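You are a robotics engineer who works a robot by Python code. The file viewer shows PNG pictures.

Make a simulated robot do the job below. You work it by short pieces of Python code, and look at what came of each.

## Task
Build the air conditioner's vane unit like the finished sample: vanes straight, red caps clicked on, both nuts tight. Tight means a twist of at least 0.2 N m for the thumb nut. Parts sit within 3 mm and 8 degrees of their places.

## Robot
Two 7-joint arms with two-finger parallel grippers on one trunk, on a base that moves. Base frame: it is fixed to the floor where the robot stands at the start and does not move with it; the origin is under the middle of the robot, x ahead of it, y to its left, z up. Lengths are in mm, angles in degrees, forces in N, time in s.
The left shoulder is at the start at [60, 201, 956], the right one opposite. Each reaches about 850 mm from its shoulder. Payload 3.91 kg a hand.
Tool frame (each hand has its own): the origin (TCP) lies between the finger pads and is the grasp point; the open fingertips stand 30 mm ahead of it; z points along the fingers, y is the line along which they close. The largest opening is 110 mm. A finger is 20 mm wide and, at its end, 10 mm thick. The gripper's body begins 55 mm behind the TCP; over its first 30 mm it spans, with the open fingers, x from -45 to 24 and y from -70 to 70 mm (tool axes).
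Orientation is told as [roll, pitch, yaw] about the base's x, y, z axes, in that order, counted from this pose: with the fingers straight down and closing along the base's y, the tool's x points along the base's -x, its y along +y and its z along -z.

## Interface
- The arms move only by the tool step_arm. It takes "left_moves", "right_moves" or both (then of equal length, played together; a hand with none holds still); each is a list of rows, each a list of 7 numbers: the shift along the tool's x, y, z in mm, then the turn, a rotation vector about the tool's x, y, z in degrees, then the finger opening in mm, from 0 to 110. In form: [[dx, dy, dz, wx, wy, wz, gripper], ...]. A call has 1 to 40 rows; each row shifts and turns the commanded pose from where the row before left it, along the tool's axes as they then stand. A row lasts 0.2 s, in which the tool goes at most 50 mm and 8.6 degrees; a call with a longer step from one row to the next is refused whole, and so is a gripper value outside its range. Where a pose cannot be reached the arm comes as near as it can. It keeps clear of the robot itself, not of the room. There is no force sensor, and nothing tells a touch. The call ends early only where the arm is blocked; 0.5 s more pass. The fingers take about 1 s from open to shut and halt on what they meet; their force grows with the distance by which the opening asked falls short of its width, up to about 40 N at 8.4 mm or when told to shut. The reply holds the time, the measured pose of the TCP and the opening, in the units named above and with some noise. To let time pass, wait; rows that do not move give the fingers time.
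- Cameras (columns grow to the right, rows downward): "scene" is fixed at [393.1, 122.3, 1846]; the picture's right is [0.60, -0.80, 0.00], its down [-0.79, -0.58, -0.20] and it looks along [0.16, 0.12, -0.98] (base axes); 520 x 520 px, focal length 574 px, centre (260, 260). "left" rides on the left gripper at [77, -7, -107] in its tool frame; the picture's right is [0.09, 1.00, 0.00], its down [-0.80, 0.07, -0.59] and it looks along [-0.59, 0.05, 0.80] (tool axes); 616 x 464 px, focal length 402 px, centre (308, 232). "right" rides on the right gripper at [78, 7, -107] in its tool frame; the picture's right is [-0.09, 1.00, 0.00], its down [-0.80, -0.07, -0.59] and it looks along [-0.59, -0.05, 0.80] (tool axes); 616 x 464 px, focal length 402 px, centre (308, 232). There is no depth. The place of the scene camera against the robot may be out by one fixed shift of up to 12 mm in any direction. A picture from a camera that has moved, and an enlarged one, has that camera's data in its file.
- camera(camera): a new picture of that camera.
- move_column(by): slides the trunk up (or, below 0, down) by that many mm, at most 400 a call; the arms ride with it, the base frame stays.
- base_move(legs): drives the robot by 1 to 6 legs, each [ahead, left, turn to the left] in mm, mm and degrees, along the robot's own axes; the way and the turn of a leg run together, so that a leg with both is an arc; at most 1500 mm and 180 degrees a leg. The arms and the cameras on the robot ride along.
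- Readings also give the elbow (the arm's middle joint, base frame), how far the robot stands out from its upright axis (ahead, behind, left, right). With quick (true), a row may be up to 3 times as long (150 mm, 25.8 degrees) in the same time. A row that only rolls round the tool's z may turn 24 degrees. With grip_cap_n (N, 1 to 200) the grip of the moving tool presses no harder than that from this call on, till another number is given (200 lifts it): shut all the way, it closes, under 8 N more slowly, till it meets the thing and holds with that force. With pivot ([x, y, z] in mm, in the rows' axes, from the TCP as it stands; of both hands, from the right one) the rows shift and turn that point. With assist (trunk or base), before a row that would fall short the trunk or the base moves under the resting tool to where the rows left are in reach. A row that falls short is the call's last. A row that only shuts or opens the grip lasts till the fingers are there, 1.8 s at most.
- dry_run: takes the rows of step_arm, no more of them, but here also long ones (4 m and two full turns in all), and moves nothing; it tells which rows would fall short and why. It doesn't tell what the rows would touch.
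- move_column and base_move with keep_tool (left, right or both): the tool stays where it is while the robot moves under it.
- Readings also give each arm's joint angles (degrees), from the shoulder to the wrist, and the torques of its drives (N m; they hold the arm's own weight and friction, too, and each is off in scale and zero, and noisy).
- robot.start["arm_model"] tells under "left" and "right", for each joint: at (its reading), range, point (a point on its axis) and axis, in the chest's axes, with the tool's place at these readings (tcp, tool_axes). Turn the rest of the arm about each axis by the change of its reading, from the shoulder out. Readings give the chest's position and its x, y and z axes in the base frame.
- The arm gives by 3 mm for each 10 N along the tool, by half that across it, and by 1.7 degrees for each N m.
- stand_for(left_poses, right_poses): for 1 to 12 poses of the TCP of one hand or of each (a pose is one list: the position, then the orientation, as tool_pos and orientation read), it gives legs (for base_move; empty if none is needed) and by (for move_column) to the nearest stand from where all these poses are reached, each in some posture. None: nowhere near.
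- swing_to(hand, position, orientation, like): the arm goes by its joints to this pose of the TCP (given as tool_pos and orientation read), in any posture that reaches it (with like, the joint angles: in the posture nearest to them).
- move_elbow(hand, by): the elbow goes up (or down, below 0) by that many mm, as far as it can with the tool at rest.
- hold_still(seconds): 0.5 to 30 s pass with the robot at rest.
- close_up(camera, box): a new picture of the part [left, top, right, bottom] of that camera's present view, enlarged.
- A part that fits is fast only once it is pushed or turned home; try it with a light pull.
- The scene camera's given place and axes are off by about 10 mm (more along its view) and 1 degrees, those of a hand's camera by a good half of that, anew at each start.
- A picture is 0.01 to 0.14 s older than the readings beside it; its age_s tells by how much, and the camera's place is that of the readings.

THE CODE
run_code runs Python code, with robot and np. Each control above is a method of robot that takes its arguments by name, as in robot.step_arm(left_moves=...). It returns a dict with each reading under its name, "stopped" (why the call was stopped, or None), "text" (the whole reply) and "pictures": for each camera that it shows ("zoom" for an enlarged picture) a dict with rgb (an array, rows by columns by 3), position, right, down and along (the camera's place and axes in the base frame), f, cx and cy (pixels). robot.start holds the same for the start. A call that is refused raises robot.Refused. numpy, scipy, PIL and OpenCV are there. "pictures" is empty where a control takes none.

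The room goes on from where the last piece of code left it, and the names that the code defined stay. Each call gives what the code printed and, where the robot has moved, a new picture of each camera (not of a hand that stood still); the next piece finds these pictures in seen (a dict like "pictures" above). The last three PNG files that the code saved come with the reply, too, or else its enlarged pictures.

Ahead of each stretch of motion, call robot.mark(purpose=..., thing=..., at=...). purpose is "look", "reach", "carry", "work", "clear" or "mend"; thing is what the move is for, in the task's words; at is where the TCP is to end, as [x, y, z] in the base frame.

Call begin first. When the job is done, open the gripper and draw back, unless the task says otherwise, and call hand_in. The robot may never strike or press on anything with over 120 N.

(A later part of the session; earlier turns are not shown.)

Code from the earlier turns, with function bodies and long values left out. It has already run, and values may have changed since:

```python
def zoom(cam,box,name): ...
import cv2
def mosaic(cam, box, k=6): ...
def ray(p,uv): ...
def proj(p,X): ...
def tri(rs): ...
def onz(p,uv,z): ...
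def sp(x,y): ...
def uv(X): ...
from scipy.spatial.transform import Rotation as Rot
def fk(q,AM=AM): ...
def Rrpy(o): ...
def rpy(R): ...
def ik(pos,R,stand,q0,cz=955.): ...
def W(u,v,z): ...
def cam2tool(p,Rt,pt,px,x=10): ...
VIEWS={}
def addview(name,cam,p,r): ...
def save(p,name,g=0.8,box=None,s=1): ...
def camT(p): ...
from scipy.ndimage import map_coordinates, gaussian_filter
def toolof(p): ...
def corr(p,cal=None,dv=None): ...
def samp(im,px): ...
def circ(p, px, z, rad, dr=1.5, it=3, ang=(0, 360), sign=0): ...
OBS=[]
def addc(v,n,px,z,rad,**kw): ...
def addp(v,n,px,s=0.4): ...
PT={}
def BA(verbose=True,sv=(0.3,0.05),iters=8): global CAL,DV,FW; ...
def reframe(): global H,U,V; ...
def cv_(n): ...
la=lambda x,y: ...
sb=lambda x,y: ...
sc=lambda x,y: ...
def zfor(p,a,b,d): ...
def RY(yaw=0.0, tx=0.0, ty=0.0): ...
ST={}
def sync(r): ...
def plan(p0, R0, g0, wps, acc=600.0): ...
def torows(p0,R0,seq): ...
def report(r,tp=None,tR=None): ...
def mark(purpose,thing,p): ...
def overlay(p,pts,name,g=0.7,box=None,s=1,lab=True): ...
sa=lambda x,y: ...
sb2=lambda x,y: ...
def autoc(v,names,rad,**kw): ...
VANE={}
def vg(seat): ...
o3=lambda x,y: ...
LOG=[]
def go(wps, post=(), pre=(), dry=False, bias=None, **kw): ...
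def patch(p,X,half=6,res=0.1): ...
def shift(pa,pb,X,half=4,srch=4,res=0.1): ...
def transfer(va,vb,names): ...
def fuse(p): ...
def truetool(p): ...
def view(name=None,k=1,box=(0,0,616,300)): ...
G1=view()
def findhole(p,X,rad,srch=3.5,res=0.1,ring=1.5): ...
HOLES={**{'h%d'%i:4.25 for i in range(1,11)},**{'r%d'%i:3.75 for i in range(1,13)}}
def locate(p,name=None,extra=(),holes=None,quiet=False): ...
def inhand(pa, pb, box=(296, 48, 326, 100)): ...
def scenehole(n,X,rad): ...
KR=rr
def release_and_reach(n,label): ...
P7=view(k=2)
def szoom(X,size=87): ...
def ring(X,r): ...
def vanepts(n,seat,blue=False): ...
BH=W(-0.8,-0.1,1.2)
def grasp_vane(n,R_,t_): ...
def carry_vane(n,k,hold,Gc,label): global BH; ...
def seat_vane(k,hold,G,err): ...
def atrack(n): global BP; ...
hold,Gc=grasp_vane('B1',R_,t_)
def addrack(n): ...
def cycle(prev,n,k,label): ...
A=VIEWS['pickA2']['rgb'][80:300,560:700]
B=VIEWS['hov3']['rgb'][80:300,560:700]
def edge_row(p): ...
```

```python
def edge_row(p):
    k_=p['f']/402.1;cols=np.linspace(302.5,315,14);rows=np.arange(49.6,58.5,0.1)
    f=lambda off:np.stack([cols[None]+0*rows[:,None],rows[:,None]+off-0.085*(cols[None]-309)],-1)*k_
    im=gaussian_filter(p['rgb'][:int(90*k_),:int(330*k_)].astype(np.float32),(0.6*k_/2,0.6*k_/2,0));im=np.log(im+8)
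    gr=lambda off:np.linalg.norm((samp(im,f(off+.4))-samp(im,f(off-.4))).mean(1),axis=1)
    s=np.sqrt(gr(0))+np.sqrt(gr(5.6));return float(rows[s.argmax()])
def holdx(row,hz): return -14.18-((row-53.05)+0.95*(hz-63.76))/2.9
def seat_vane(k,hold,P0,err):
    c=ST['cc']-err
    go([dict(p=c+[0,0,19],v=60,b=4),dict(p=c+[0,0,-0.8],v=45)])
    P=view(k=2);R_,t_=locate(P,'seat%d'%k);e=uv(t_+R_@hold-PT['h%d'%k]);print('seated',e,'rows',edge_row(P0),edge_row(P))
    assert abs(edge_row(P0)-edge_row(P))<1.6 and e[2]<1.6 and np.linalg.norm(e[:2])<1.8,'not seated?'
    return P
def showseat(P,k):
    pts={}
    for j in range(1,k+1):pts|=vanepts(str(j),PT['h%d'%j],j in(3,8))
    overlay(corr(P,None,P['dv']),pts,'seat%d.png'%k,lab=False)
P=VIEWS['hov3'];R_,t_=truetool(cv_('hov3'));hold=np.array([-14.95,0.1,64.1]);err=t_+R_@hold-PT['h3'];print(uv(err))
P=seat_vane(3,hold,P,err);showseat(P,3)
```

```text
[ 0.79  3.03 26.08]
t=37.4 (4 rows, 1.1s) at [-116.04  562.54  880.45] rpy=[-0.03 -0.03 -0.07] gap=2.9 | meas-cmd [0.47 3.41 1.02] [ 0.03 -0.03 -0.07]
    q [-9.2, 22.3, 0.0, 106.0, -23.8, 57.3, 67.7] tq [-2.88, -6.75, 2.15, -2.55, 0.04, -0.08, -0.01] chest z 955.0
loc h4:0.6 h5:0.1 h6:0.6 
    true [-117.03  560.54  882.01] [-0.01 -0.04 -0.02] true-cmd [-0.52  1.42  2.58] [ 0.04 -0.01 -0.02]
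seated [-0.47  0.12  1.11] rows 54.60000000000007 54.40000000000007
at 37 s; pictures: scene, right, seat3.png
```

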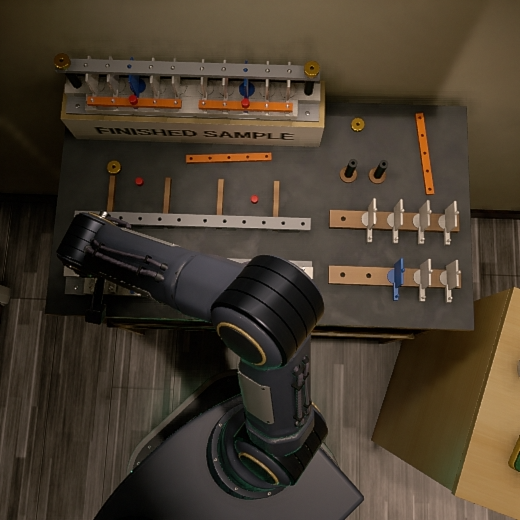

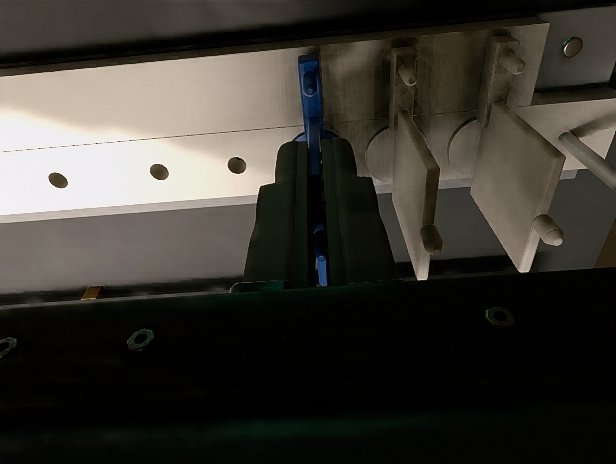

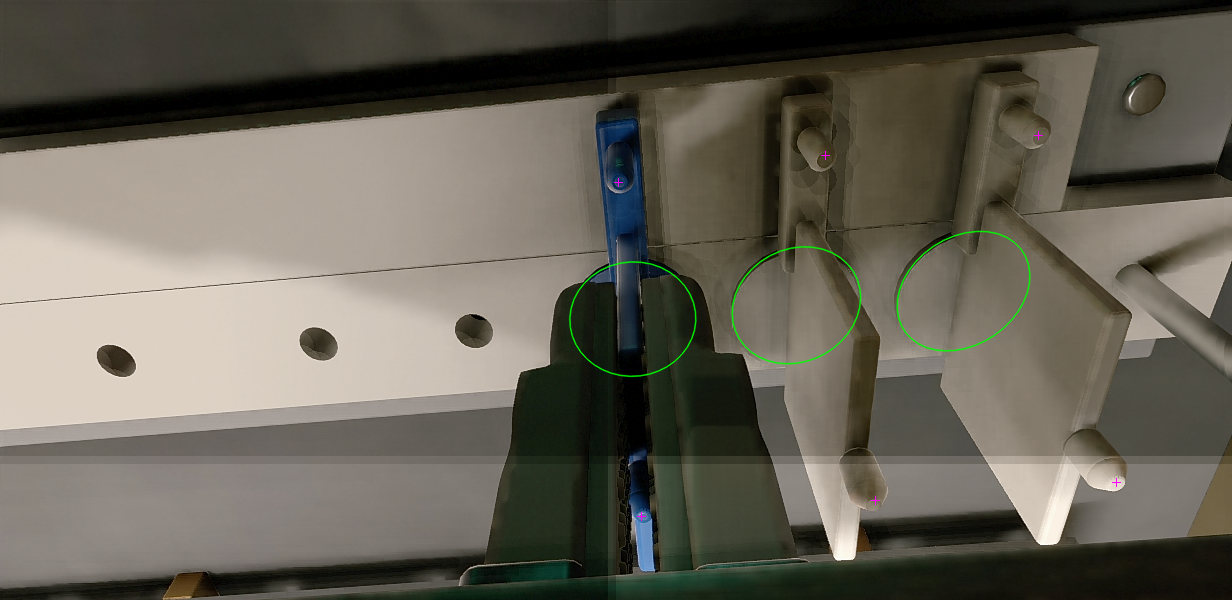

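```python
def refit(verbose=False):
    BA(verbose=verbose,sv=(0.65,0.09),iters=5);reframe()
    for n in VANE:
        VANE[n]=np.r_[PT['t'+n][:2],PT['rackA'][2]]
        if not any(o[1]=='k'+n for o in OBS):PT['k'+n]=VANE[n].copy()
    print([uv(PT[n]) for n in ('h1','h10','tA1','tB5','rackA','st1t','st2t')])
refit(True)
def carry_vane(n,k,hold,Gc,label):
    global BH
    h=PT['h%d'%k];c0=ST['cc'].copy();end=h-RY()@hold
    mark('carry','%s into hole %d'%(label,k),end)
    hover=end+[0,0,27]-BH;u0,v0,z0=uv(c0);uh,vh,zh=uv(hover)
    if n[0]=='B':
        zt=zh+14
        w=[dict(p=c0+[0,0,16],v=60),dict(p=W(u0,v0,zt),R=RY(),b=18)]
        w+=[dict(p=W(185,v0-20,zt),b=70)]
        w+=[dict(p=W(uh+4,vh+4,zt),b=14),dict(p=hover,v=120)]
    else:
        zt=z0+110
        w=[dict(p=c0+[0,0,16],v=60),dict(p=W(u0,v0,zt),R=RY(),b=25)]
        w+=[dict(p=W(uh,vh,zt),b=22),dict(p=hover,v=140)]
    go(w)
    HOLES.pop('h%d'%k,None)
    P=view(k=2);R_,t_=locate(P,'hov%d'%k);BH=0.5*BH+0.5*(t_-ST['cc'])
    row=edge_row(P);hx=holdx(row,hold[2]);print('row',round(row,1),'hold x',round(hx,2),'was',round(hold[0],2))
    assert abs(hx-hold[0])<1.5,'check the hold'
    hold[0]=0.7*hx+0.3*hold[0]
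    err=t_+R_@hold-h;print('seat-hole',uv(err))
    assert np.linalg.norm(err[:2])<4,'check'
    return P,err
def cycle(prev,n,k,label):
    global hold,Gc,P0,P,err
    addrack(prev)
    release_and_reach(n,label);P0,R_,t_=atrack(n)
    hold,Gc=grasp_vane(n,R_,t_);hold[2]-=0.3
    P,err=carry_vane(n,k,hold,Gc,label)
    P=seat_vane(k,hold,P,err);showseat(P,k)
BH=W(-0.5,0.2,1.3);BP=W(1.3,-0.4,0.2)
cycle('A2','B2',4,'white vane')
cycle('B2','B3',5,'white vane')
```

```text
scene [-2.58 -5.02  8.02 -0.18 -0.39 -0.39] +- [2.68 3.25 1.22 0.18 0.15 0.06]
left [-0.25  0.75 -4.79 -0.18  0.24 -0.12] +- [1.03 1.21 0.95 0.16 0.14 0.11]
right [-3.1   4.17 13.17 -0.37  0.05  0.23] +- [0.19 0.43 0.49 0.12 0.06 0.06]
finger [ 9.7  30.02] [-0.28 -0.28  0.27  0.94  0.02 -0.1   0.33 -0.65  2.64 -0.45 -2.82  0.82]
L0 rms 0.44 [ 0.   -0.    0.02  0.   -0.    0.01] []
R1 rms 0.24 [ 0.68 -0.12 -0.38 -0.   -0.05 -0.08] []
R2 rms 0.57 [-0.13  0.    0.26  0.02  0.   -0.09] []
R3 rms 0.32 [ 0.09  0.03  0.61 -0.    0.02  0.  ] []
R4 rms 0.31 [ 0.7   0.01 -0.79  0.04  0.02 -0.  ] []
R5 rms 0.21 [-0.02  0.09 -0.71  0.04  0.02  0.05] []
R6 rms 0.21 [-0.02  0.16 -0.17  0.02  0.02 -0.02] []
S0 rms 0.3 None []
hov2 rms 0.15 [-0.02  0.2  -0.22 -0.01  0.04 -0.  ] []
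hov3 rms 0.18 [-0.9  -0.73  0.3  -0.04 -0.01  0.01] []
pickA2 rms 0.05 [-0.32 -0.04 -0.1  -0.    0.02  0.01] []
seat2 rms 0.33 [ 0.24  0.46  0.53  0.   -0.05  0.05] []
seat3 rms 0.28 [-0.31 -0.08  0.65 -0.03 -0.02  0.01] []
H 34.849095203814315
[array([-189.01,  576.06,  817.09]), array([147.15, 576.06, 817.09]), array([259.04, 580.88, 881.07]), array([447.61, 686.31, 881.07]), array([234.2 , 596.78, 812.46]), array([-225.17,  576.2 ,  891.6 ]), array([182.84, 576.04, 891.6 ])]
kA2 [306.44 580.98 812.46] 4.77 0.04
t=38.3 (1 rows, 0.9s) at [-118.67  560.47  879.63] rpy=[0.02 0.05 0.07] gap=14.3 | meas-cmd [-1.09  1.56  0.2 ] [-0.05  0.02 -0.04]
    q [-9.2, 22.4, 0.0, 106.2, -23.7, 57.0, 67.7] tq [-3.61, -7.94, 1.98, -3.58, -0.06, -0.1, 0.05] chest z 954.9
t=41.9 (16 rows, 3.6s) at [305.66 673.32 876.27] rpy=[0.06 0.02 0.12] gap=14.9 | meas-cmd [0.83 1.68 0.01] [-0.02  0.06  0.12]
    q [29.3, 7.9, -37.7, 101.0, -4.0, 54.5, -19.6] tq [-1.04, -7.07, 0.32, -3.71, -0.09, -0.08, 0.02] chest z 955.4
loc kB1:0.1 
    true [306.7  671.85 875.29] [-0.01  0.12  0.12] true-cmd [ 1.87  0.21 -0.96] [-0.12 -0.01  0.12]
seat in tool [-14.53   0.54  62.81]
t=42.7 (1 rows, 0.8s) at [305.3  672.98 876.49] rpy=[0.04 0.08 0.11] gap=3.2 | meas-cmd [0.47 1.34 0.23] [-0.08  0.04  0.11]
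    q [29.3, 7.8, -37.7, 101.1, -4.1, 54.6, -19.5] tq [-1.01, -6.52, 0.45, -4.03, -0.07, 0.03, 0.03] chest z 955.4
t=46.1 (14 rows, 3.4s) at [-80.27 562.26 906.18] rpy=[-0.07  0.24  0.2 ] gap=3.0 | meas-cmd [0.13 0.9  0.28] [-0.24 -0.07  0.2 ]
    q [-9.5, 14.9, -3.1, 109.1, -22.0, 60.4, 62.8] tq [-2.57, -6.22, 1.87, -3.87, -0.05, -0.06, -0.01] chest z 955.4
loc h5:0.2 h6:0.3 h7:0.2 h8:0.1 r1:0.0 r2:0.2 r3:0.1 r7:0.0 r8:0.2 r9:0.0 
    true [-79.96 562.33 906.67] [-0.01  0.23  0.09] true-cmd [0.44 0.97 0.77] [-0.23 -0.01  0.09]
row 57.2 hold x -15.4 was -14.53
seat-hole [ 0.93  1.13 26.41]
t=47.2 (4 rows, 1.1s) at [-81.23 560.72 879.64] rpy=[-0.07  0.27  0.15] gap=3.0 | meas-cmd [0.1  0.5  0.94] [-0.27 -0.07  0.15]
    q [-8.7, 17.7, -3.8, 111.1, -22.9, 55.4, 63.5] tq [-3.14, -6.21, 1.45, -3.05, -0.06, -0.26, 0.04] chest z 956.2
loc h5:0.5 h6:0.2 h7:0.3 
    true [-81.45 561.61 879.9 ] [-0.05  0.24  0.13] true-cmd [-0.12  1.38  1.2 ] [-0.24 -0.05  0.13]
seated [-0.53  0.39 -0.37] rows 57.20000000000011 51.50000000000003
Traceback (most recent call last):
  File "code37", line 40, in <module>
    cycle('A2','B2',4,'white vane')
    ~~~~~^^^^^^^^^^^^^^^^^^^^^^^^^^
  File "code37", line 38, in cycle
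    P=seat_vane(k,hold,P,err);showseat(P,k)
  File "code36", line 13, in seat_vane
    assert abs(edge_row(P0)-edge_row(P))<1.6 and e[2]<1.6 and np.linalg.norm(e[:2])<1.8,'not seated?'
           ^^^^^^^^^^^^^^^^^^^^^^^^^^^^^^^^^^^^^^^^^^^^^^^^^^^^^^^^^^^^^^^^^^^^^^^^^^^^
AssertionError: not seated?
at 47 s; pictures: scene, right, 250_zoom.png, 251_zoom.png, 252_zoom.png
```

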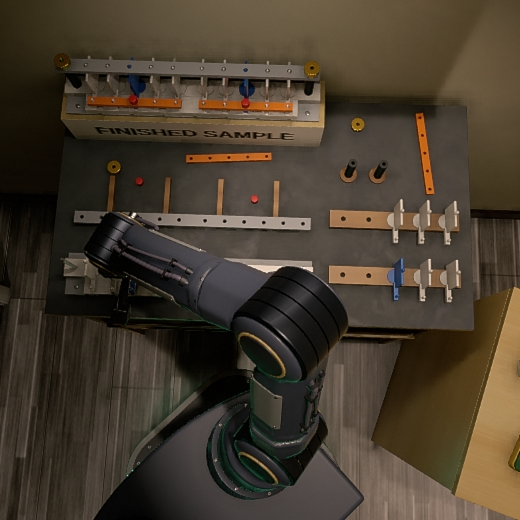

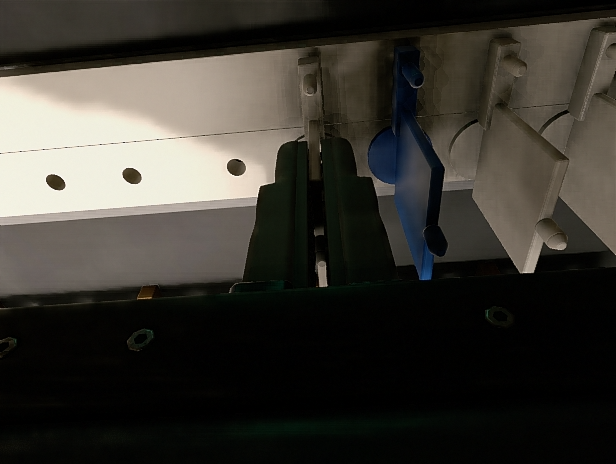

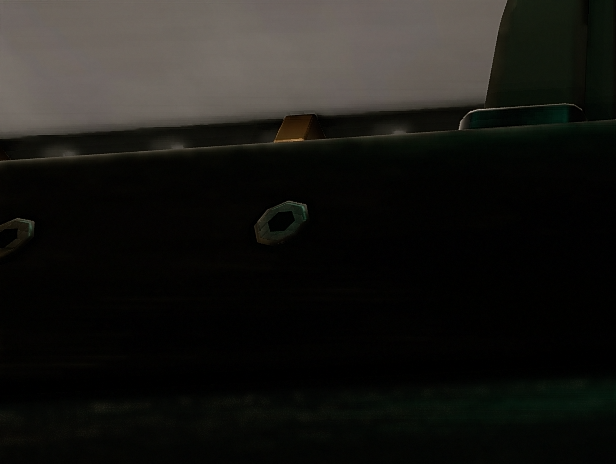

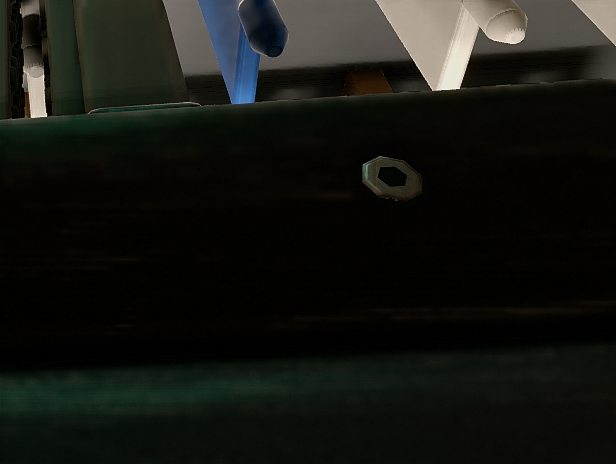

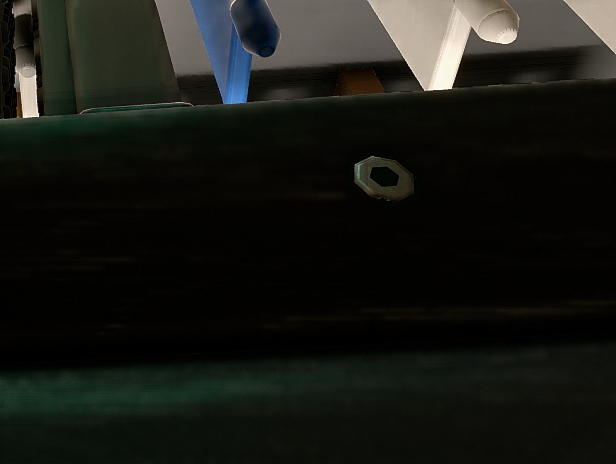

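```python
A=VIEWS['hov4']['rgb'][80:300,560:700];B=VIEWS['seat4']['rgb'][80:300,560:700]
save(np.hstack([A,B]),'x.png',g=0.7,s=3);showseat(VIEWS['seat4'],4)
```

```text
at 47 s; pictures: x.png, seat4.png
```

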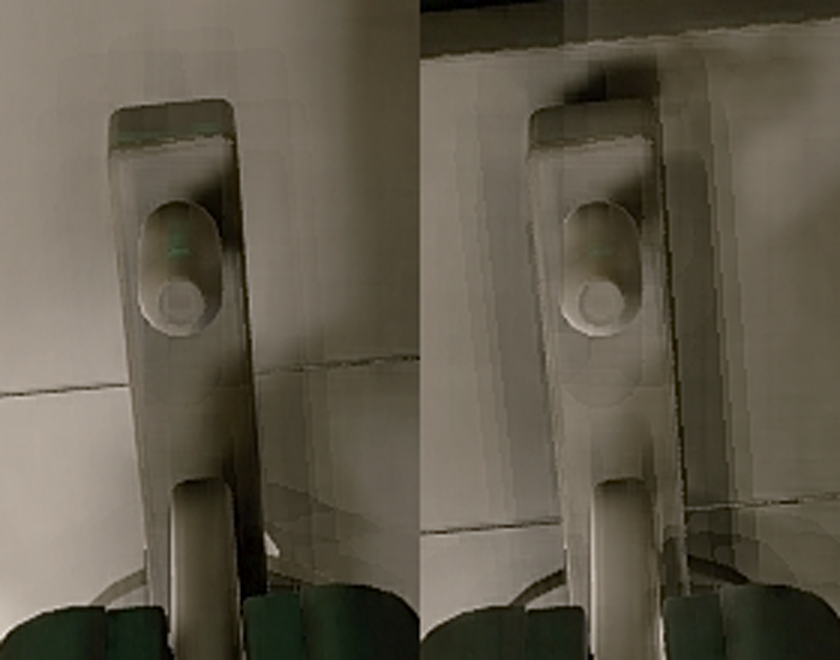

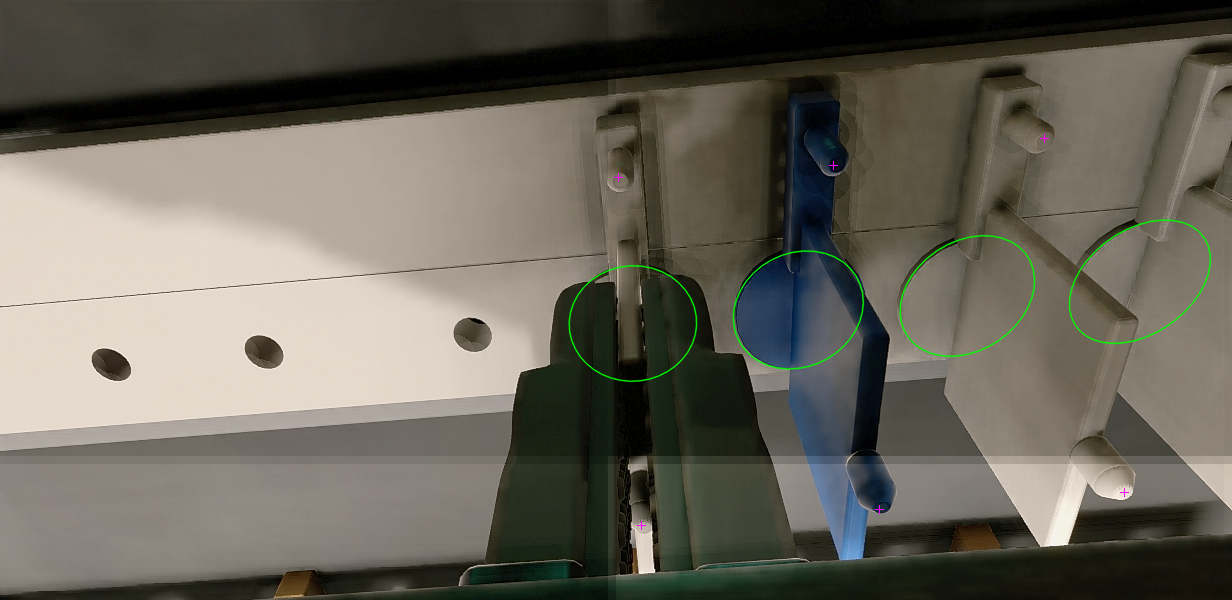

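```python
def pinshift(pa,pb):
    f=lambda p:cv2.resize(cv2.GaussianBlur(p['rgb'][100:260,580:660],(0,0),0.7).astype(np.float32).mean(2),None,fx=2,fy=2,interpolation=cv2.INTER_CUBIC)
    ed=lambda a:np.sqrt(np.hypot(cv2.Sobel(a,cv2.CV_32F,1,0),cv2.Sobel(a,cv2.CV_32F,0,1)))
    A=ed(f(pa))[70:200,50:112];B=ed(f(pb))[50:220,30:132]
    m=cv2.matchTemplate(B,A,cv2.TM_CCOEFF_NORMED);j,i=np.unravel_index(m.argmax(),m.shape);return np.array([i-20,j-20])/4,round(float(m.max()),2)
print(pinshift(VIEWS['hov4'],VIEWS['seat4']),pinshift(VIEWS['hov3'],VIEWS['seat3']),pinshift(VIEWS['R5'],VIEWS['hov4']),pinshift(VIEWS['R5'],VIEWS['hov2']))
def seat_vane(k,hold,P0,err):
    c=ST['cc']-err
    go([dict(p=c+[0,0,19],v=60,b=4),dict(p=c+[0,0,-0.8],v=45)])
    P=view(k=2);R_,t_=locate(P,'seat%d'%k);e=uv(t_+R_@hold-PT['h%d'%k]);s=pinshift(P0,P);print('seated',e,s)
    showseat(P,k)
    assert abs(s[0]).max()<1.3 and e[2]<1.6 and np.linalg.norm(e[:2])<1.8,'not seated?'
    return P
BP=W(1.5,0.3,0)
cycle('B2','B3',5,'white vane')
cycle('B3','B4',6,'white vane')
```

```text
(array([0., 0.]), 0.85) (array([0., 0.]), 0.94) (array([0.25, 4.25]), 0.68) (array([0.  , 1.75]), 0.89)
kB2 [306.53 686.17 812.46] 4.77 0.04
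t=48.0 (1 rows, 0.8s) at [-80.21 561.82 878.68] rpy=[-0.07 -0.27  0.07] gap=14.0 | meas-cmd [ 1.12  1.6  -0.01] [ 0.27 -0.07  0.07]
    q [-9.0, 17.6, -3.9, 111.6, -23.4, 55.0, 64.1] tq [-3.59, -6.72, 1.94, -3.46, -0.13, -0.05, 0.08] chest z 956.0
t=51.9 (17 rows, 3.9s) at [351.35 672.22 876.79] rpy=[-0.03 -0.21  0.01] gap=15.2 | meas-cmd [-0.38  1.26  0.33] [ 0.21 -0.03  0.01]
    q [28.3, 11.5, -49.0, 96.8, 4.5, 56.0, -32.5] tq [-1.36, -7.27, -0.25, -3.93, -0.15, 0.03, 0.08] chest z 955.2
loc kB1:0.3 kB2:0.5 
    true [352.84 671.6  876.85] [-0.05 -0.15 -0.02] true-cmd [1.11 0.64 0.4 ] [ 0.15 -0.05 -0.02]
seat in tool [-14.49  -0.33  64.43]
t=52.6 (1 rows, 0.7s) at [351.67 672.83 874.6 ] rpy=[ 0.03 -0.15 -0.03] gap=2.8 | meas-cmd [-0.06  1.87 -1.85] [ 0.15  0.03 -0.03]
    q [28.4, 11.6, -48.9, 96.8, 4.6, 55.9, -32.6] tq [-1.1, -7.0, -0.28, -4.06, -0.08, 0.05, 0.05] chest z 955.2
t=56.0 (14 rows, 3.4s) at [-44.05 561.37 909.07] rpy=[ 0.04 -0.2   0.04] gap=3.3 | meas-cmd [0.82 0.37 1.27] [0.2  0.04 0.04]
    q [-13.3, 9.9, -10.8, 113.6, -21.4, 59.3, 58.6] tq [-2.46, -4.83, 1.79, -3.85, -0.11, -0.03, 0.04] chest z 955.2
loc h6:0.3 h7:0.1 h8:0.1 h9:0.4 r2:0.2 r3:0.2 r4:0.3 r8:0.1 r9:0.2 r10:0.3 
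    true [-44.63 561.92 908.52] [ 0.01 -0.17  0.01] true-cmd [0.24 0.92 0.73] [0.17 0.01 0.01]
row 54.4 hold x -14.96 was -14.49
seat-hole [ 0.25  0.86 26.74]
t=57.2 (4 rows, 1.2s) at [-44.27 561.23 881.05] rpy=[ 0.2  -0.28  0.03] gap=3.3 | meas-cmd [0.85 1.09 0.8 ] [0.28 0.2  0.03]
    q [-12.1, 12.6, -11.6, 116.1, -22.1, 53.6, 58.9] tq [-2.24, -5.15, 1.42, -2.94, -0.01, 0.39, 0.03] chest z 956.5
loc h6:0.2 h7:0.1 h8:0.3 
    true [-44.61 561.41 880.99] [ 0.14 -0.25  0.03] true-cmd [0.51 1.27 0.74] [0.25 0.14 0.03]
seated [ 0.12  0.44 -0.77] (array([0., 0.]), 0.81)
kB3 [353.65 686.19 812.46] 4.78 0.04
t=57.9 (1 rows, 0.7s) at [-44.89 560.99 880.78] rpy=[ 0.24 -0.23  0.08] gap=13.9 | meas-cmd [0.23 0.85 0.53] [0.23 0.24 0.08]
    q [-12.1, 12.5, -11.6, 116.3, -22.1, 53.6, 58.8] tq [-2.64, -5.12, 1.75, -3.92, -0.01, 0.13, 0.0] chest z 956.5
t=61.8 (17 rows, 3.9s) at [398.84 670.16 878.4 ] rpy=[ 0.07 -0.16 -0.03] gap=15.1 | meas-cmd [-0.25 -0.65  2.15] [ 0.16  0.07 -0.03]
    q [30.8, 17.5, -58.2, 91.3, 15.5, 59.6, -46.1] tq [-0.55, -7.27, -1.26, -4.32, 0.0, -0.02, 0.0] chest z 955.8
loc kB2:0.1 kB3:0.1 
    true [399.14 670.4  878.19] [ 0.07 -0.15 -0.06] true-cmd [ 0.05 -0.41  1.93] [ 0.15  0.07 -0.06]
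seat in tool [-15.71  -1.31  65.77]
t=62.9 (2 rows, 1.1s) at [400.31 670.35 877.37] rpy=[ 0.05 -0.13 -0.06] gap=3.2 | meas-cmd [-0.09 -0.46  1.11] [ 0.13  0.05 -0.06]
    q [31.3, 17.7, -58.1, 91.0, 15.7, 59.8, -46.5] tq [-1.09, -7.77, -1.36, -4.14, -0.09, 0.07, 0.07] chest z 955.8
t=66.4 (15 rows, 3.5s) at [  1.87 559.01 908.63] rpy=[ 0.02 -0.03  0.12] gap=3.2 | meas-cmd [-1.13 -0.6  -0.64] [0.03 0.02 0.12]
    q [-18.4, 3.5, -21.5, 118.7, -22.0, 58.8, 53.2] tq [-1.5, -3.76, 1.62, -3.98, -0.04, 0.07, -0.01] chest z 955.5
loc h7:0.3 h8:0.2 h9:0.2 h10:0.1 r3:0.2 r4:0.1 r5:0.2 r9:0.4 r10:0.2 
    true [  2.18 560.55 908.42] [ 0.06 -0.06 -0.02] true-cmd [-0.82  0.94 -0.86] [ 0.06  0.06 -0.02]
row 55.1 hold x -15.64 was -15.71
seat-hole [-0.98  0.2  25.28]
t=67.5 (4 rows, 1.1s) at [  3.76 560.85 884.02] rpy=[ 0.16 -0.18 -0.03] gap=3.2 | meas-cmd [-0.22  1.44  0.82] [ 0.18  0.16 -0.03]
    q [-16.9, 6.0, -22.5, 121.2, -22.2, 53.0, 52.5] tq [-1.42, -3.42, 1.32, -3.31, -0.02, 0.66, 0.02] chest z 955.5
loc h7:0.0 h8:0.1 h9:0.2 h10:0.3 
    true [  3.56 560.82 883.68] [ 0.26 -0.19 -0.02] true-cmd [-0.42  1.41  0.47] [ 0.19  0.26 -0.02]
seated [0.16 0.63 0.57] (array([0., 0.]), 0.84)
at 68 s; pictures: scene, right, seat5.png, seat6.png
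```

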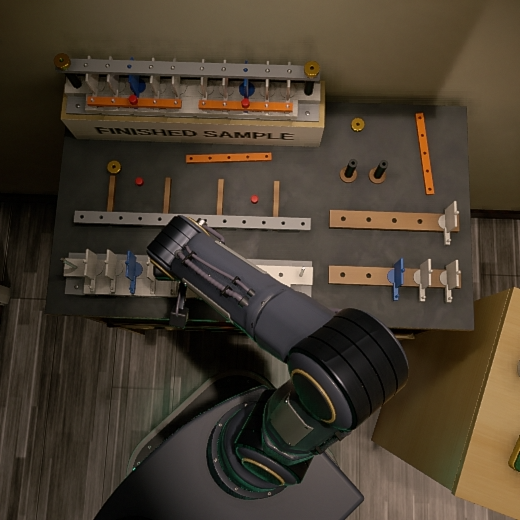

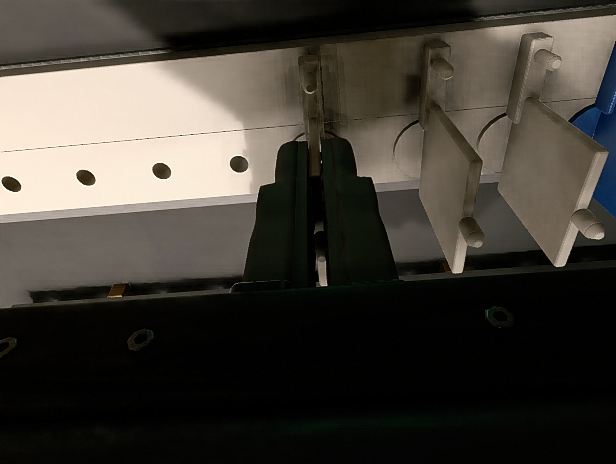

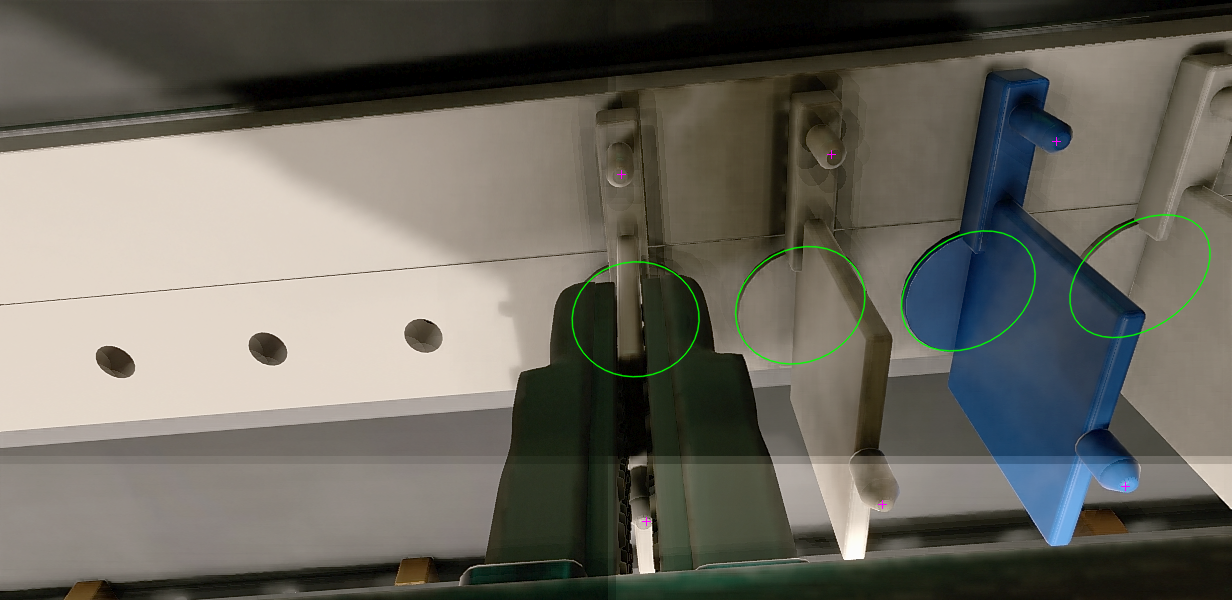

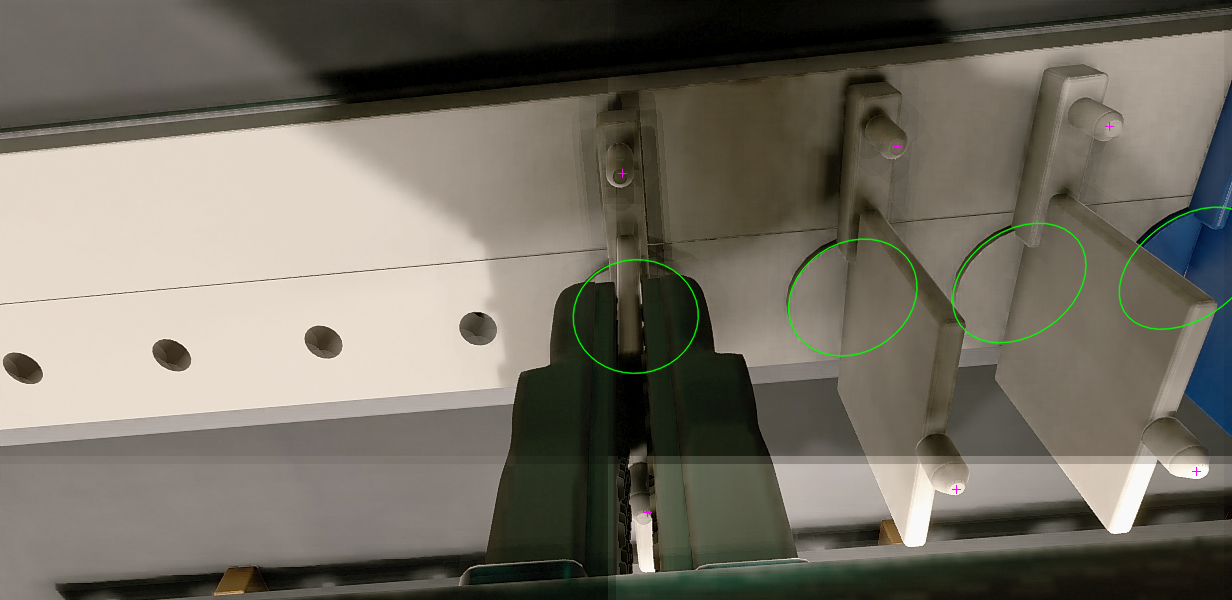

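```python
cycle('B4','B5',7,'white vane')
cycle('B5','A3',8,'blue vane')
print([ (np.round(uv(fk(l['q'])[2][3]@Rot.from_euler('z',79.4,degrees=True).as_matrix().T+[131,29.5,955.5]))) for l in LOG[-10:]])
```

```text
kB4 [400.76 686.19 812.46] 4.79 0.04
t=68.3 (1 rows, 0.8s) at [  4.02 560.52 883.93] rpy=[ 0.09 -0.11 -0.04] gap=14.0 | meas-cmd [0.04 1.11 0.73] [ 0.11  0.09 -0.04]
    q [-16.9, 6.0, -22.5, 121.2, -22.2, 53.1, 52.5] tq [-1.65, -3.39, 1.65, -3.74, 0.0, 0.12, -0.02] chest z 955.5
t=72.5 (17 rows, 4.2s) at [447.71 671.8  874.08] rpy=[ 0.27 -0.01 -0.05] gap=15.2 | meas-cmd [ 0.77  0.52 -1.31] [ 0.01  0.27 -0.05]
    q [-49.0, -29.5, -107.5, 84.1, -38.6, 69.7, -12.4] tq [0.78, 9.57, 3.47, -3.75, -0.13, -0.05, 0.06] chest z 956.0
loc kB3:0.3 kB4:0.4 
    true [448.14 670.44 874.94] [ 0.24  0.04 -0.06] true-cmd [ 1.2  -0.84 -0.45] [-0.04  0.24 -0.06]
seat in tool [-15.9    0.29  62.48]
t=73.2 (1 rows, 0.7s) at [447.43 669.95 874.26] rpy=[-0.08  0.11 -0.09] gap=3.0 | meas-cmd [ 0.49 -1.33 -1.14] [-0.11 -0.08 -0.09]
    q [-49.1, -29.3, -107.6, 84.2, -38.8, 69.6, -12.1] tq [1.13, 9.45, 3.65, -3.68, -0.07, 0.08, 0.02] chest z 956.0
t=76.6 (15 rows, 3.4s) at [ 38.58 558.53 906.31] rpy=[-0.06  0.15 -0.12] gap=2.6 | meas-cmd [-0.9  -0.79 -0.55] [-0.15 -0.06 -0.12]
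    q [-33.5, -2.1, -40.2, 122.0, -24.8, 59.7, 50.6] tq [-1.34, -1.28, 2.01, -3.7, -0.1, -0.08, 0.03] chest z 955.4
loc h8:0.2 h9:0.2 h10:0.2 r4:0.1 r5:0.2 r6:0.2 r10:0.3 r11:0.5 
    true [ 38.68 558.51 907.39] [-0.14  0.16 -0.11] true-cmd [-0.8  -0.81  0.54] [-0.16 -0.14 -0.11]
row 53.5 hold x -14.01 was -15.9
Traceback (most recent call last):
  File "code40", line 2, in <module>
    cycle('B4','B5',7,'white vane')
    ~~~~~^^^^^^^^^^^^^^^^^^^^^^^^^^
  File "code37", line 37, in cycle
    P,err=carry_vane(n,k,hold,Gc,label)
          ~~~~~~~~~~^^^^^^^^^^^^^^^^^^^
  File "code37", line 27, in carry_vane
    assert abs(hx-hold[0])<1.5,'check the hold'
           ^^^^^^^^^^^^^^^^^^^
AssertionError: check the hold
at 77 s; pictures: scene, right, 331_zoom.png, 332_zoom.png, 333_zoom.png
```

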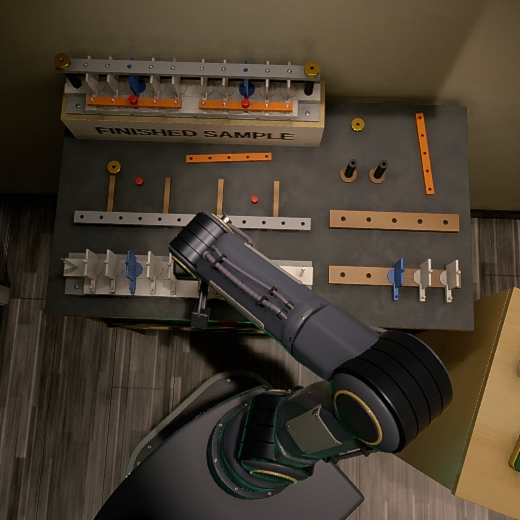

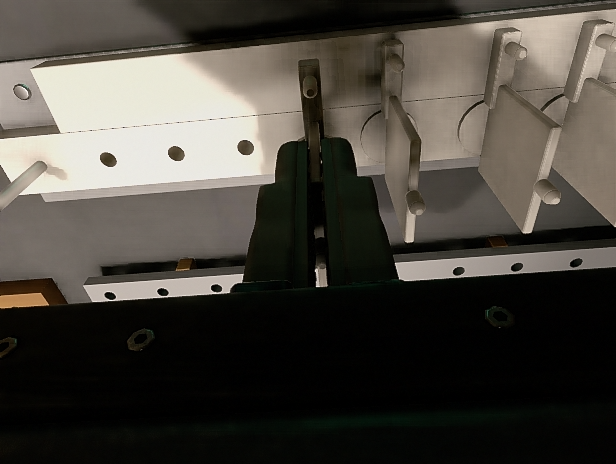

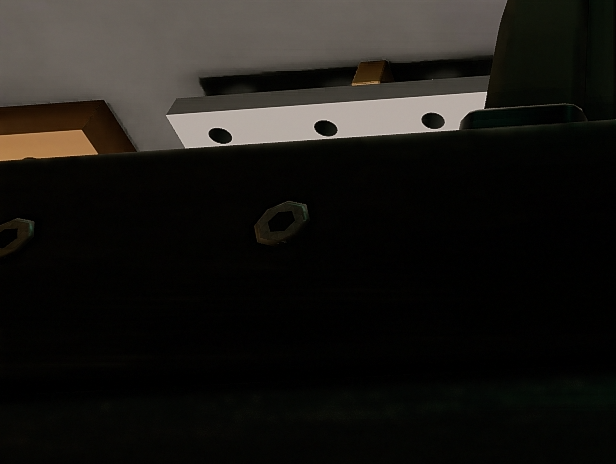

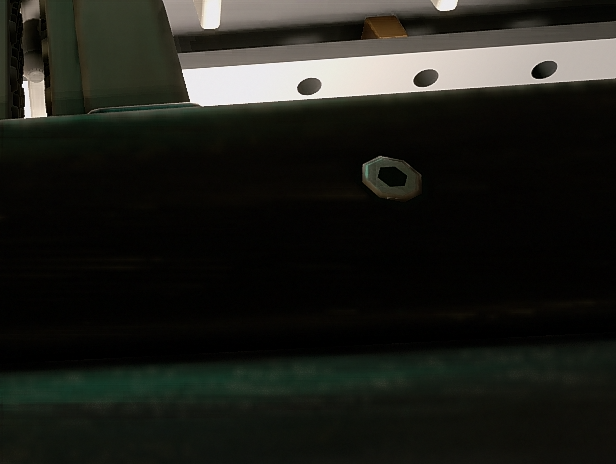

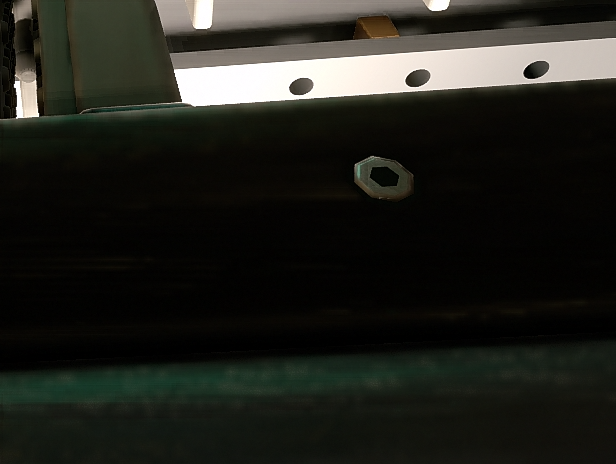

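```python
def crank_row(P):
    s,c=pinshift(VIEWS['hov2'],P);return 54.7+s[1],c
def edge_row(p,near=55.):
    k_=p['f']/402.1;cols=np.linspace(302.5,315,14);rows=np.arange(near-3.5,near+3.5,0.1)
    f=lambda off:np.stack([cols[None]+0*rows[:,None],rows[:,None]+off-0.085*(cols[None]-309)],-1)*k_
    im=gaussian_filter(p['rgb'][:int(90*k_),:int(330*k_)].astype(np.float32),(0.6*k_/2,0.6*k_/2,0));im=np.log(im+8)
    gr=lambda off:np.linalg.norm((samp(im,f(off+.4))-samp(im,f(off-.4))).mean(1),axis=1)
    s=np.sqrt(gr(0))+np.sqrt(gr(5.6));return float(rows[s.argmax()])
def rowfor(hold): return 53.05-2.9*(hold[0]+14.18)-0.95*(hold[2]-63.76)
P=VIEWS['hov7'];row=edge_row(P,rowfor(hold));print(row,rowfor(hold),crank_row(P),holdx(row,hold[2]))
hold[0]=0.7*holdx(row,hold[2])+0.3*hold[0];R_,t_=truetool(cv_('hov7'));err=t_+R_@hold-PT['h7'];print(uv(err))
assert abs(row-rowfor(hold))<2
P=seat_vane(7,hold,P,err)
RB=Rot.from_euler('z',79.4,degrees=True).as_matrix()
def elbow(q): return uv(RB@fk(q)[2][3]+[131,29.5,955.5])
for l in LOG[-12:]:print(uv(l['p']).round(),elbow(l['q']).round())
```

```text
59.2875655972253 58.98756559722525 (np.float64(59.7), 0.46) -16.00829194772573
[-0.27 -1.76 27.48]
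t=77.6 (4 rows, 1.0s) at [ 39.34 561.76 879.16] rpy=[-0.15  0.19 -0.21] gap=2.6 | meas-cmd [-0.42  0.68  0.58] [-0.19 -0.15 -0.21]
    q [-30.9, 2.7, -42.1, 124.0, -22.7, 52.6, 47.3] tq [-1.73, -2.11, 1.36, -3.72, -0.25, -0.45, -0.04] chest z 955.5
loc h8:0.1 h9:0.2 h10:0.3 
    true [ 38.6  561.13 879.43] [-0.19  0.23 -0.17] true-cmd [-1.15  0.05  0.86] [-0.23 -0.19 -0.17]
seated [-0.27  0.78 -0.5 ] (array([0., 0.]), 0.85)
[-44. 561. 909.] [ 186.  419. 1273.]
[-44. 561. 881.] [ 173.  428. 1271.]
[-45. 561. 881.] [ 174.  428. 1271.]
[399. 670. 878.] [ 206.  481. 1241.]
[400. 670. 877.] [ 206.  482. 1240.]
[  2. 559. 909.] [ 218.  398. 1275.]
[  4. 561. 884.] [ 205.  405. 1275.]
[  4. 561. 884.] [ 205.  405. 1275.]
[448. 672. 874.] [ 386.  383. 1189.]
[447. 670. 874.] [ 385.  383. 1190.]
[ 39. 559. 906.] [ 248.  386. 1271.]
[ 39. 562. 879.] [ 221.  393. 1276.]
at 78 s; pictures: scene, right, seat7.png
```

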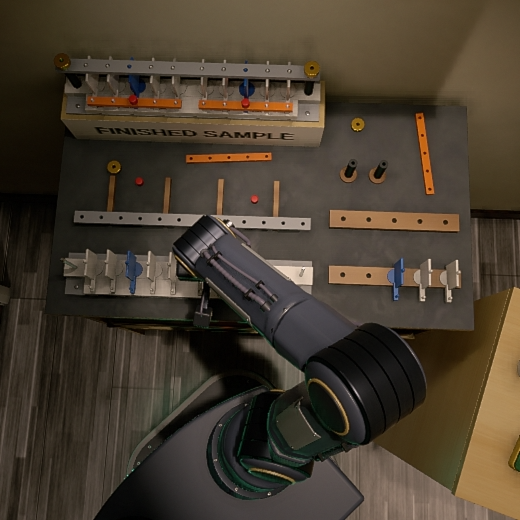

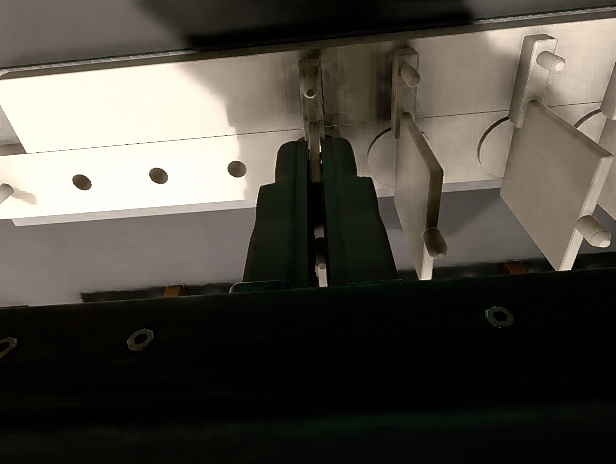

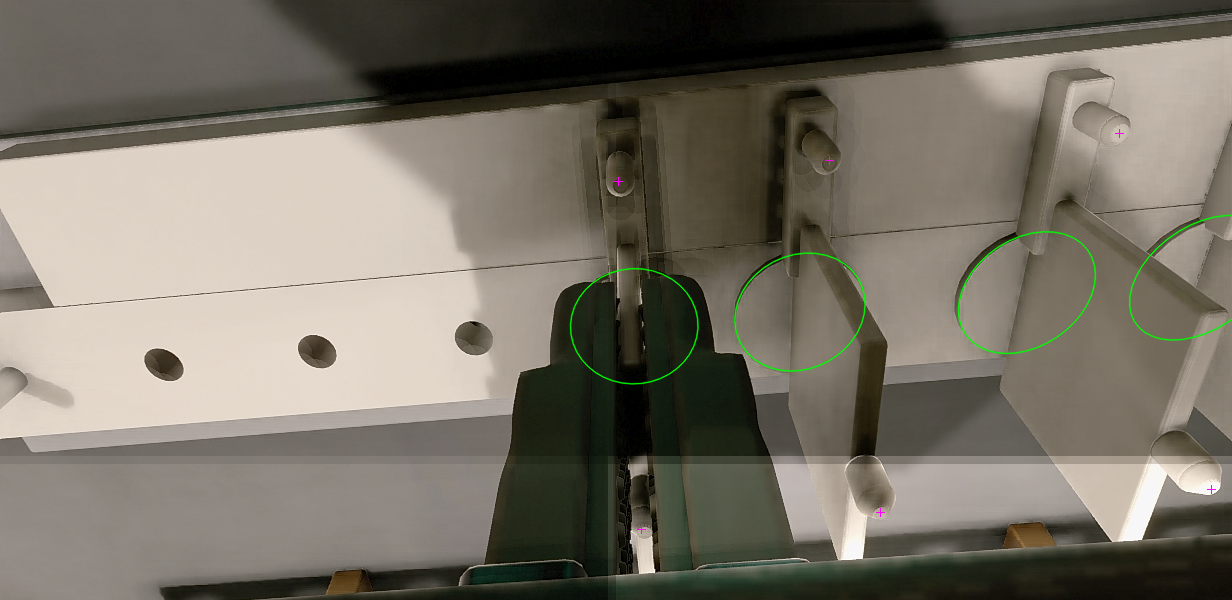

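```python
def carry_vane(n,k,hold,Gc,label):
    global BH
    h=PT['h%d'%k];c0=ST['cc'].copy();end=h-RY()@hold
    mark('carry','%s into hole %d'%(label,k),end)
    hover=end+[0,0,27]-BH;u0,v0,z0=uv(c0);uh,vh,zh=uv(hover);zt=z0+110
    w=[dict(p=c0+[0,0,16],v=60),dict(p=W(u0,v0,zt),R=RY(),b=25),dict(p=W(uh,vh,zt),b=22),dict(p=hover,v=140)]
    go(w)
    HOLES.pop('h%d'%k,None)
    P=view(k=2);R_,t_=locate(P,'hov%d'%k);BH=0.5*BH+0.5*(t_-ST['cc'])
    row=edge_row(P,rowfor(hold));hx=holdx(row,hold[2]);print('row',round(row,1),'hold x',round(hx,2),'was',round(hold[0],2))
    assert abs(hx-hold[0])<1.15,'check the hold'
    hold[0]=0.7*hx+0.3*hold[0]
    err=t_+R_@hold-h;print('seat-hole',uv(err))
    assert np.linalg.norm(err[:2])<4,'check'
    return P,err
BP=W(1.2,-0.3,0.3)
cycle('B5','A3',8,'blue vane')
cycle('A3','A4',9,'white vane')
for l in LOG[-10:]:print(uv(l['p']).round(),elbow(l['q']).round())
```

```text
kB5 [447.91 686.21 812.46] 4.79 0.04
t=78.4 (1 rows, 0.8s) at [ 38.52 562.11 878.37] rpy=[-0.06  0.03 -0.15] gap=14.0 | meas-cmd [-1.23  1.03 -0.2 ] [-0.03 -0.06 -0.15]
    q [-30.9, 2.8, -42.2, 124.2, -22.9, 52.0, 47.5] tq [-1.47, -1.46, 1.56, -3.64, -0.06, -0.06, 0.02] chest z 955.4
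t=81.6 (14 rows, 3.2s) at [350.9  565.64 876.56] rpy=[ 0.12 -0.06 -0.08] gap=15.1 | meas-cmd [-1.11 -0.52  0.41] [ 0.06  0.12 -0.08]
    q [-23.8, -46.6, -64.3, 115.2, -58.2, 79.4, 15.5] tq [2.86, 6.5, 4.7, -2.16, -0.12, -0.06, -0.01] chest z 954.5
loc kA1:0.5 kA2:0.5 
    true [352.08 565.89 877.45] [ 0.17 -0.03 -0.08] true-cmd [ 0.08 -0.26  1.3 ] [ 0.03  0.17 -0.08]
seat in tool [-14.92  -1.29  65.  ]
t=82.2 (2 rows, 0.6s) at [354.35 565.52 877.42] rpy=[ 0.14 -0.1  -0.13] gap=3.1 | meas-cmd [ 1.06 -0.63  1.26] [ 0.1   0.14 -0.13]
    q [-23.7, -46.7, -64.3, 115.0, -58.2, 79.5, 15.2] tq [2.28, 6.8, 4.74, -2.42, -0.07, -0.01, 0.03] chest z 954.5
t=85.6 (15 rows, 3.4s) at [ 75.01 560.72 908.21] rpy=[ 0.11 -0.02 -0.04] gap=2.8 | meas-cmd [-0.73 -0.42 -0.91] [ 0.02  0.11 -0.04]
    q [-24.7, -7.6, -36.0, 123.9, -27.7, 61.0, 46.8] tq [-0.73, -1.0, 2.32, -3.61, -0.13, 0.04, 0.07] chest z 955.9
loc h9:0.1 h10:0.2 r5:0.2 r6:0.1 r7:0.2 r11:0.1 r12:0.1 
    true [ 75.41 560.49 907.9 ] [ 0.11 -0.02 -0.07] true-cmd [-0.33 -0.64 -1.22] [ 0.02  0.11 -0.07]
row 57.1 hold x -16.1 was -14.92
Traceback (most recent call last):
  File "code42", line 18, in <module>
    cycle('B5','A3',8,'blue vane')
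    ~~~~~^^^^^^^^^^^^^^^^^^^^^^^^^
  File "code37", line 37, in cycle
    P,err=carry_vane(n,k,hold,Gc,label)
          ~~~~~~~~~~^^^^^^^^^^^^^^^^^^^
  File "code42", line 12, in carry_vane
    assert abs(hx-hold[0])<1.15,'check the hold'
           ^^^^^^^^^^^^^^^^^^^^
AssertionError: check the hold
at 86 s; pictures: scene, right, 362_zoom.png, 363_zoom.png, 364_zoom.png
```

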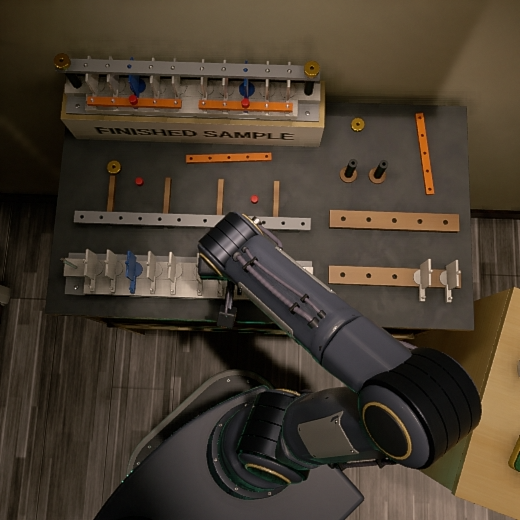

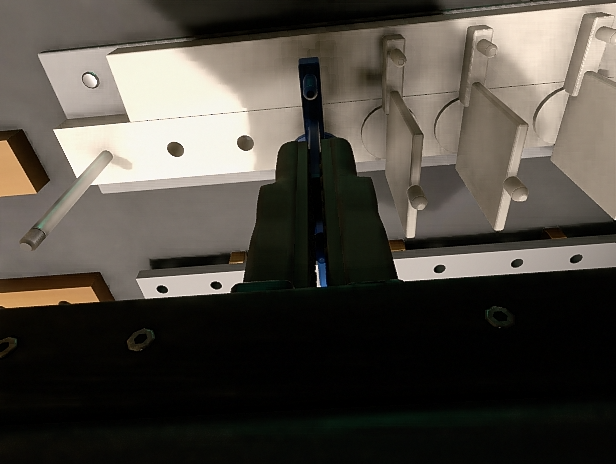

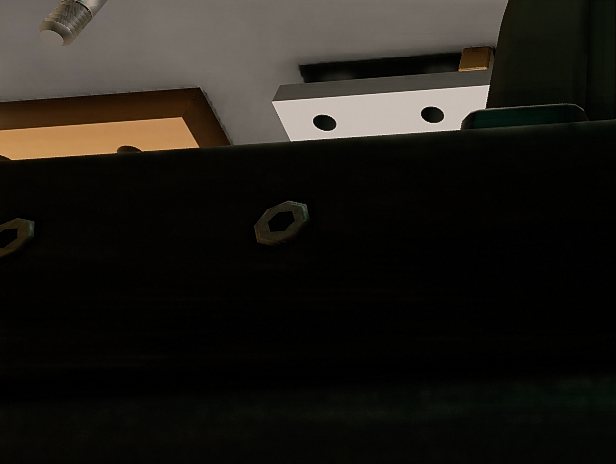

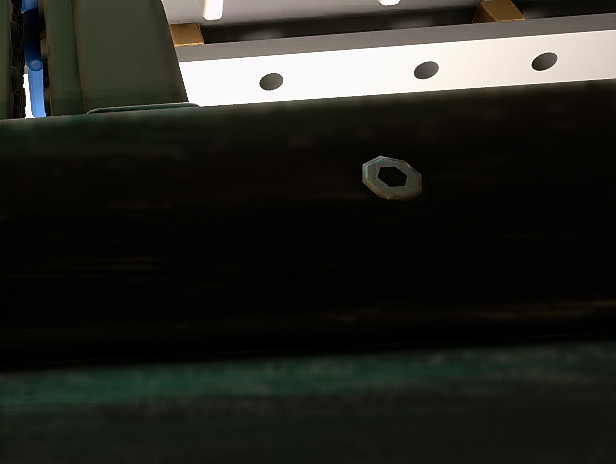

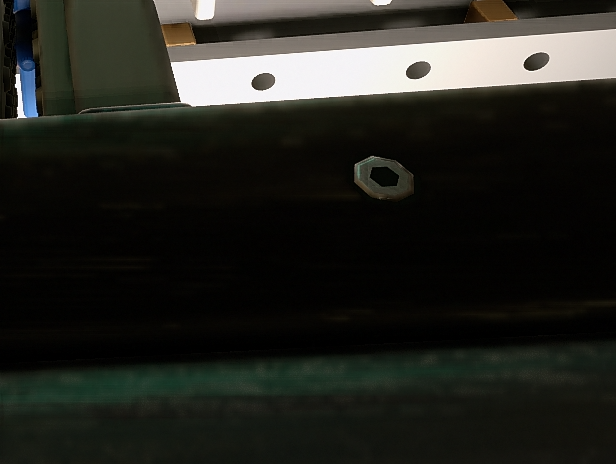

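```python
P=VIEWS['hov8'];R_,t_=truetool(cv_('hov8'))
hz=64.5;hh=np.array([holdx(57.5,hz),0.1,hz]);print(hh)
seat=t_+R_@hh
overlay(cv_('hov8'),{'t':seat-R_[:,2]*68.7,'c':seat+R_[:,0]*38.1-R_[:,2]*25},'x.png',box=(540,90,740,580),s=3,g=0.5,lab=False)
print(uv(seat-PT['h8']))
```

```text
[-15.96   0.1   64.5 ]
[ 0.14  0.4  26.31]
at 86 s; pictures: x.png
```

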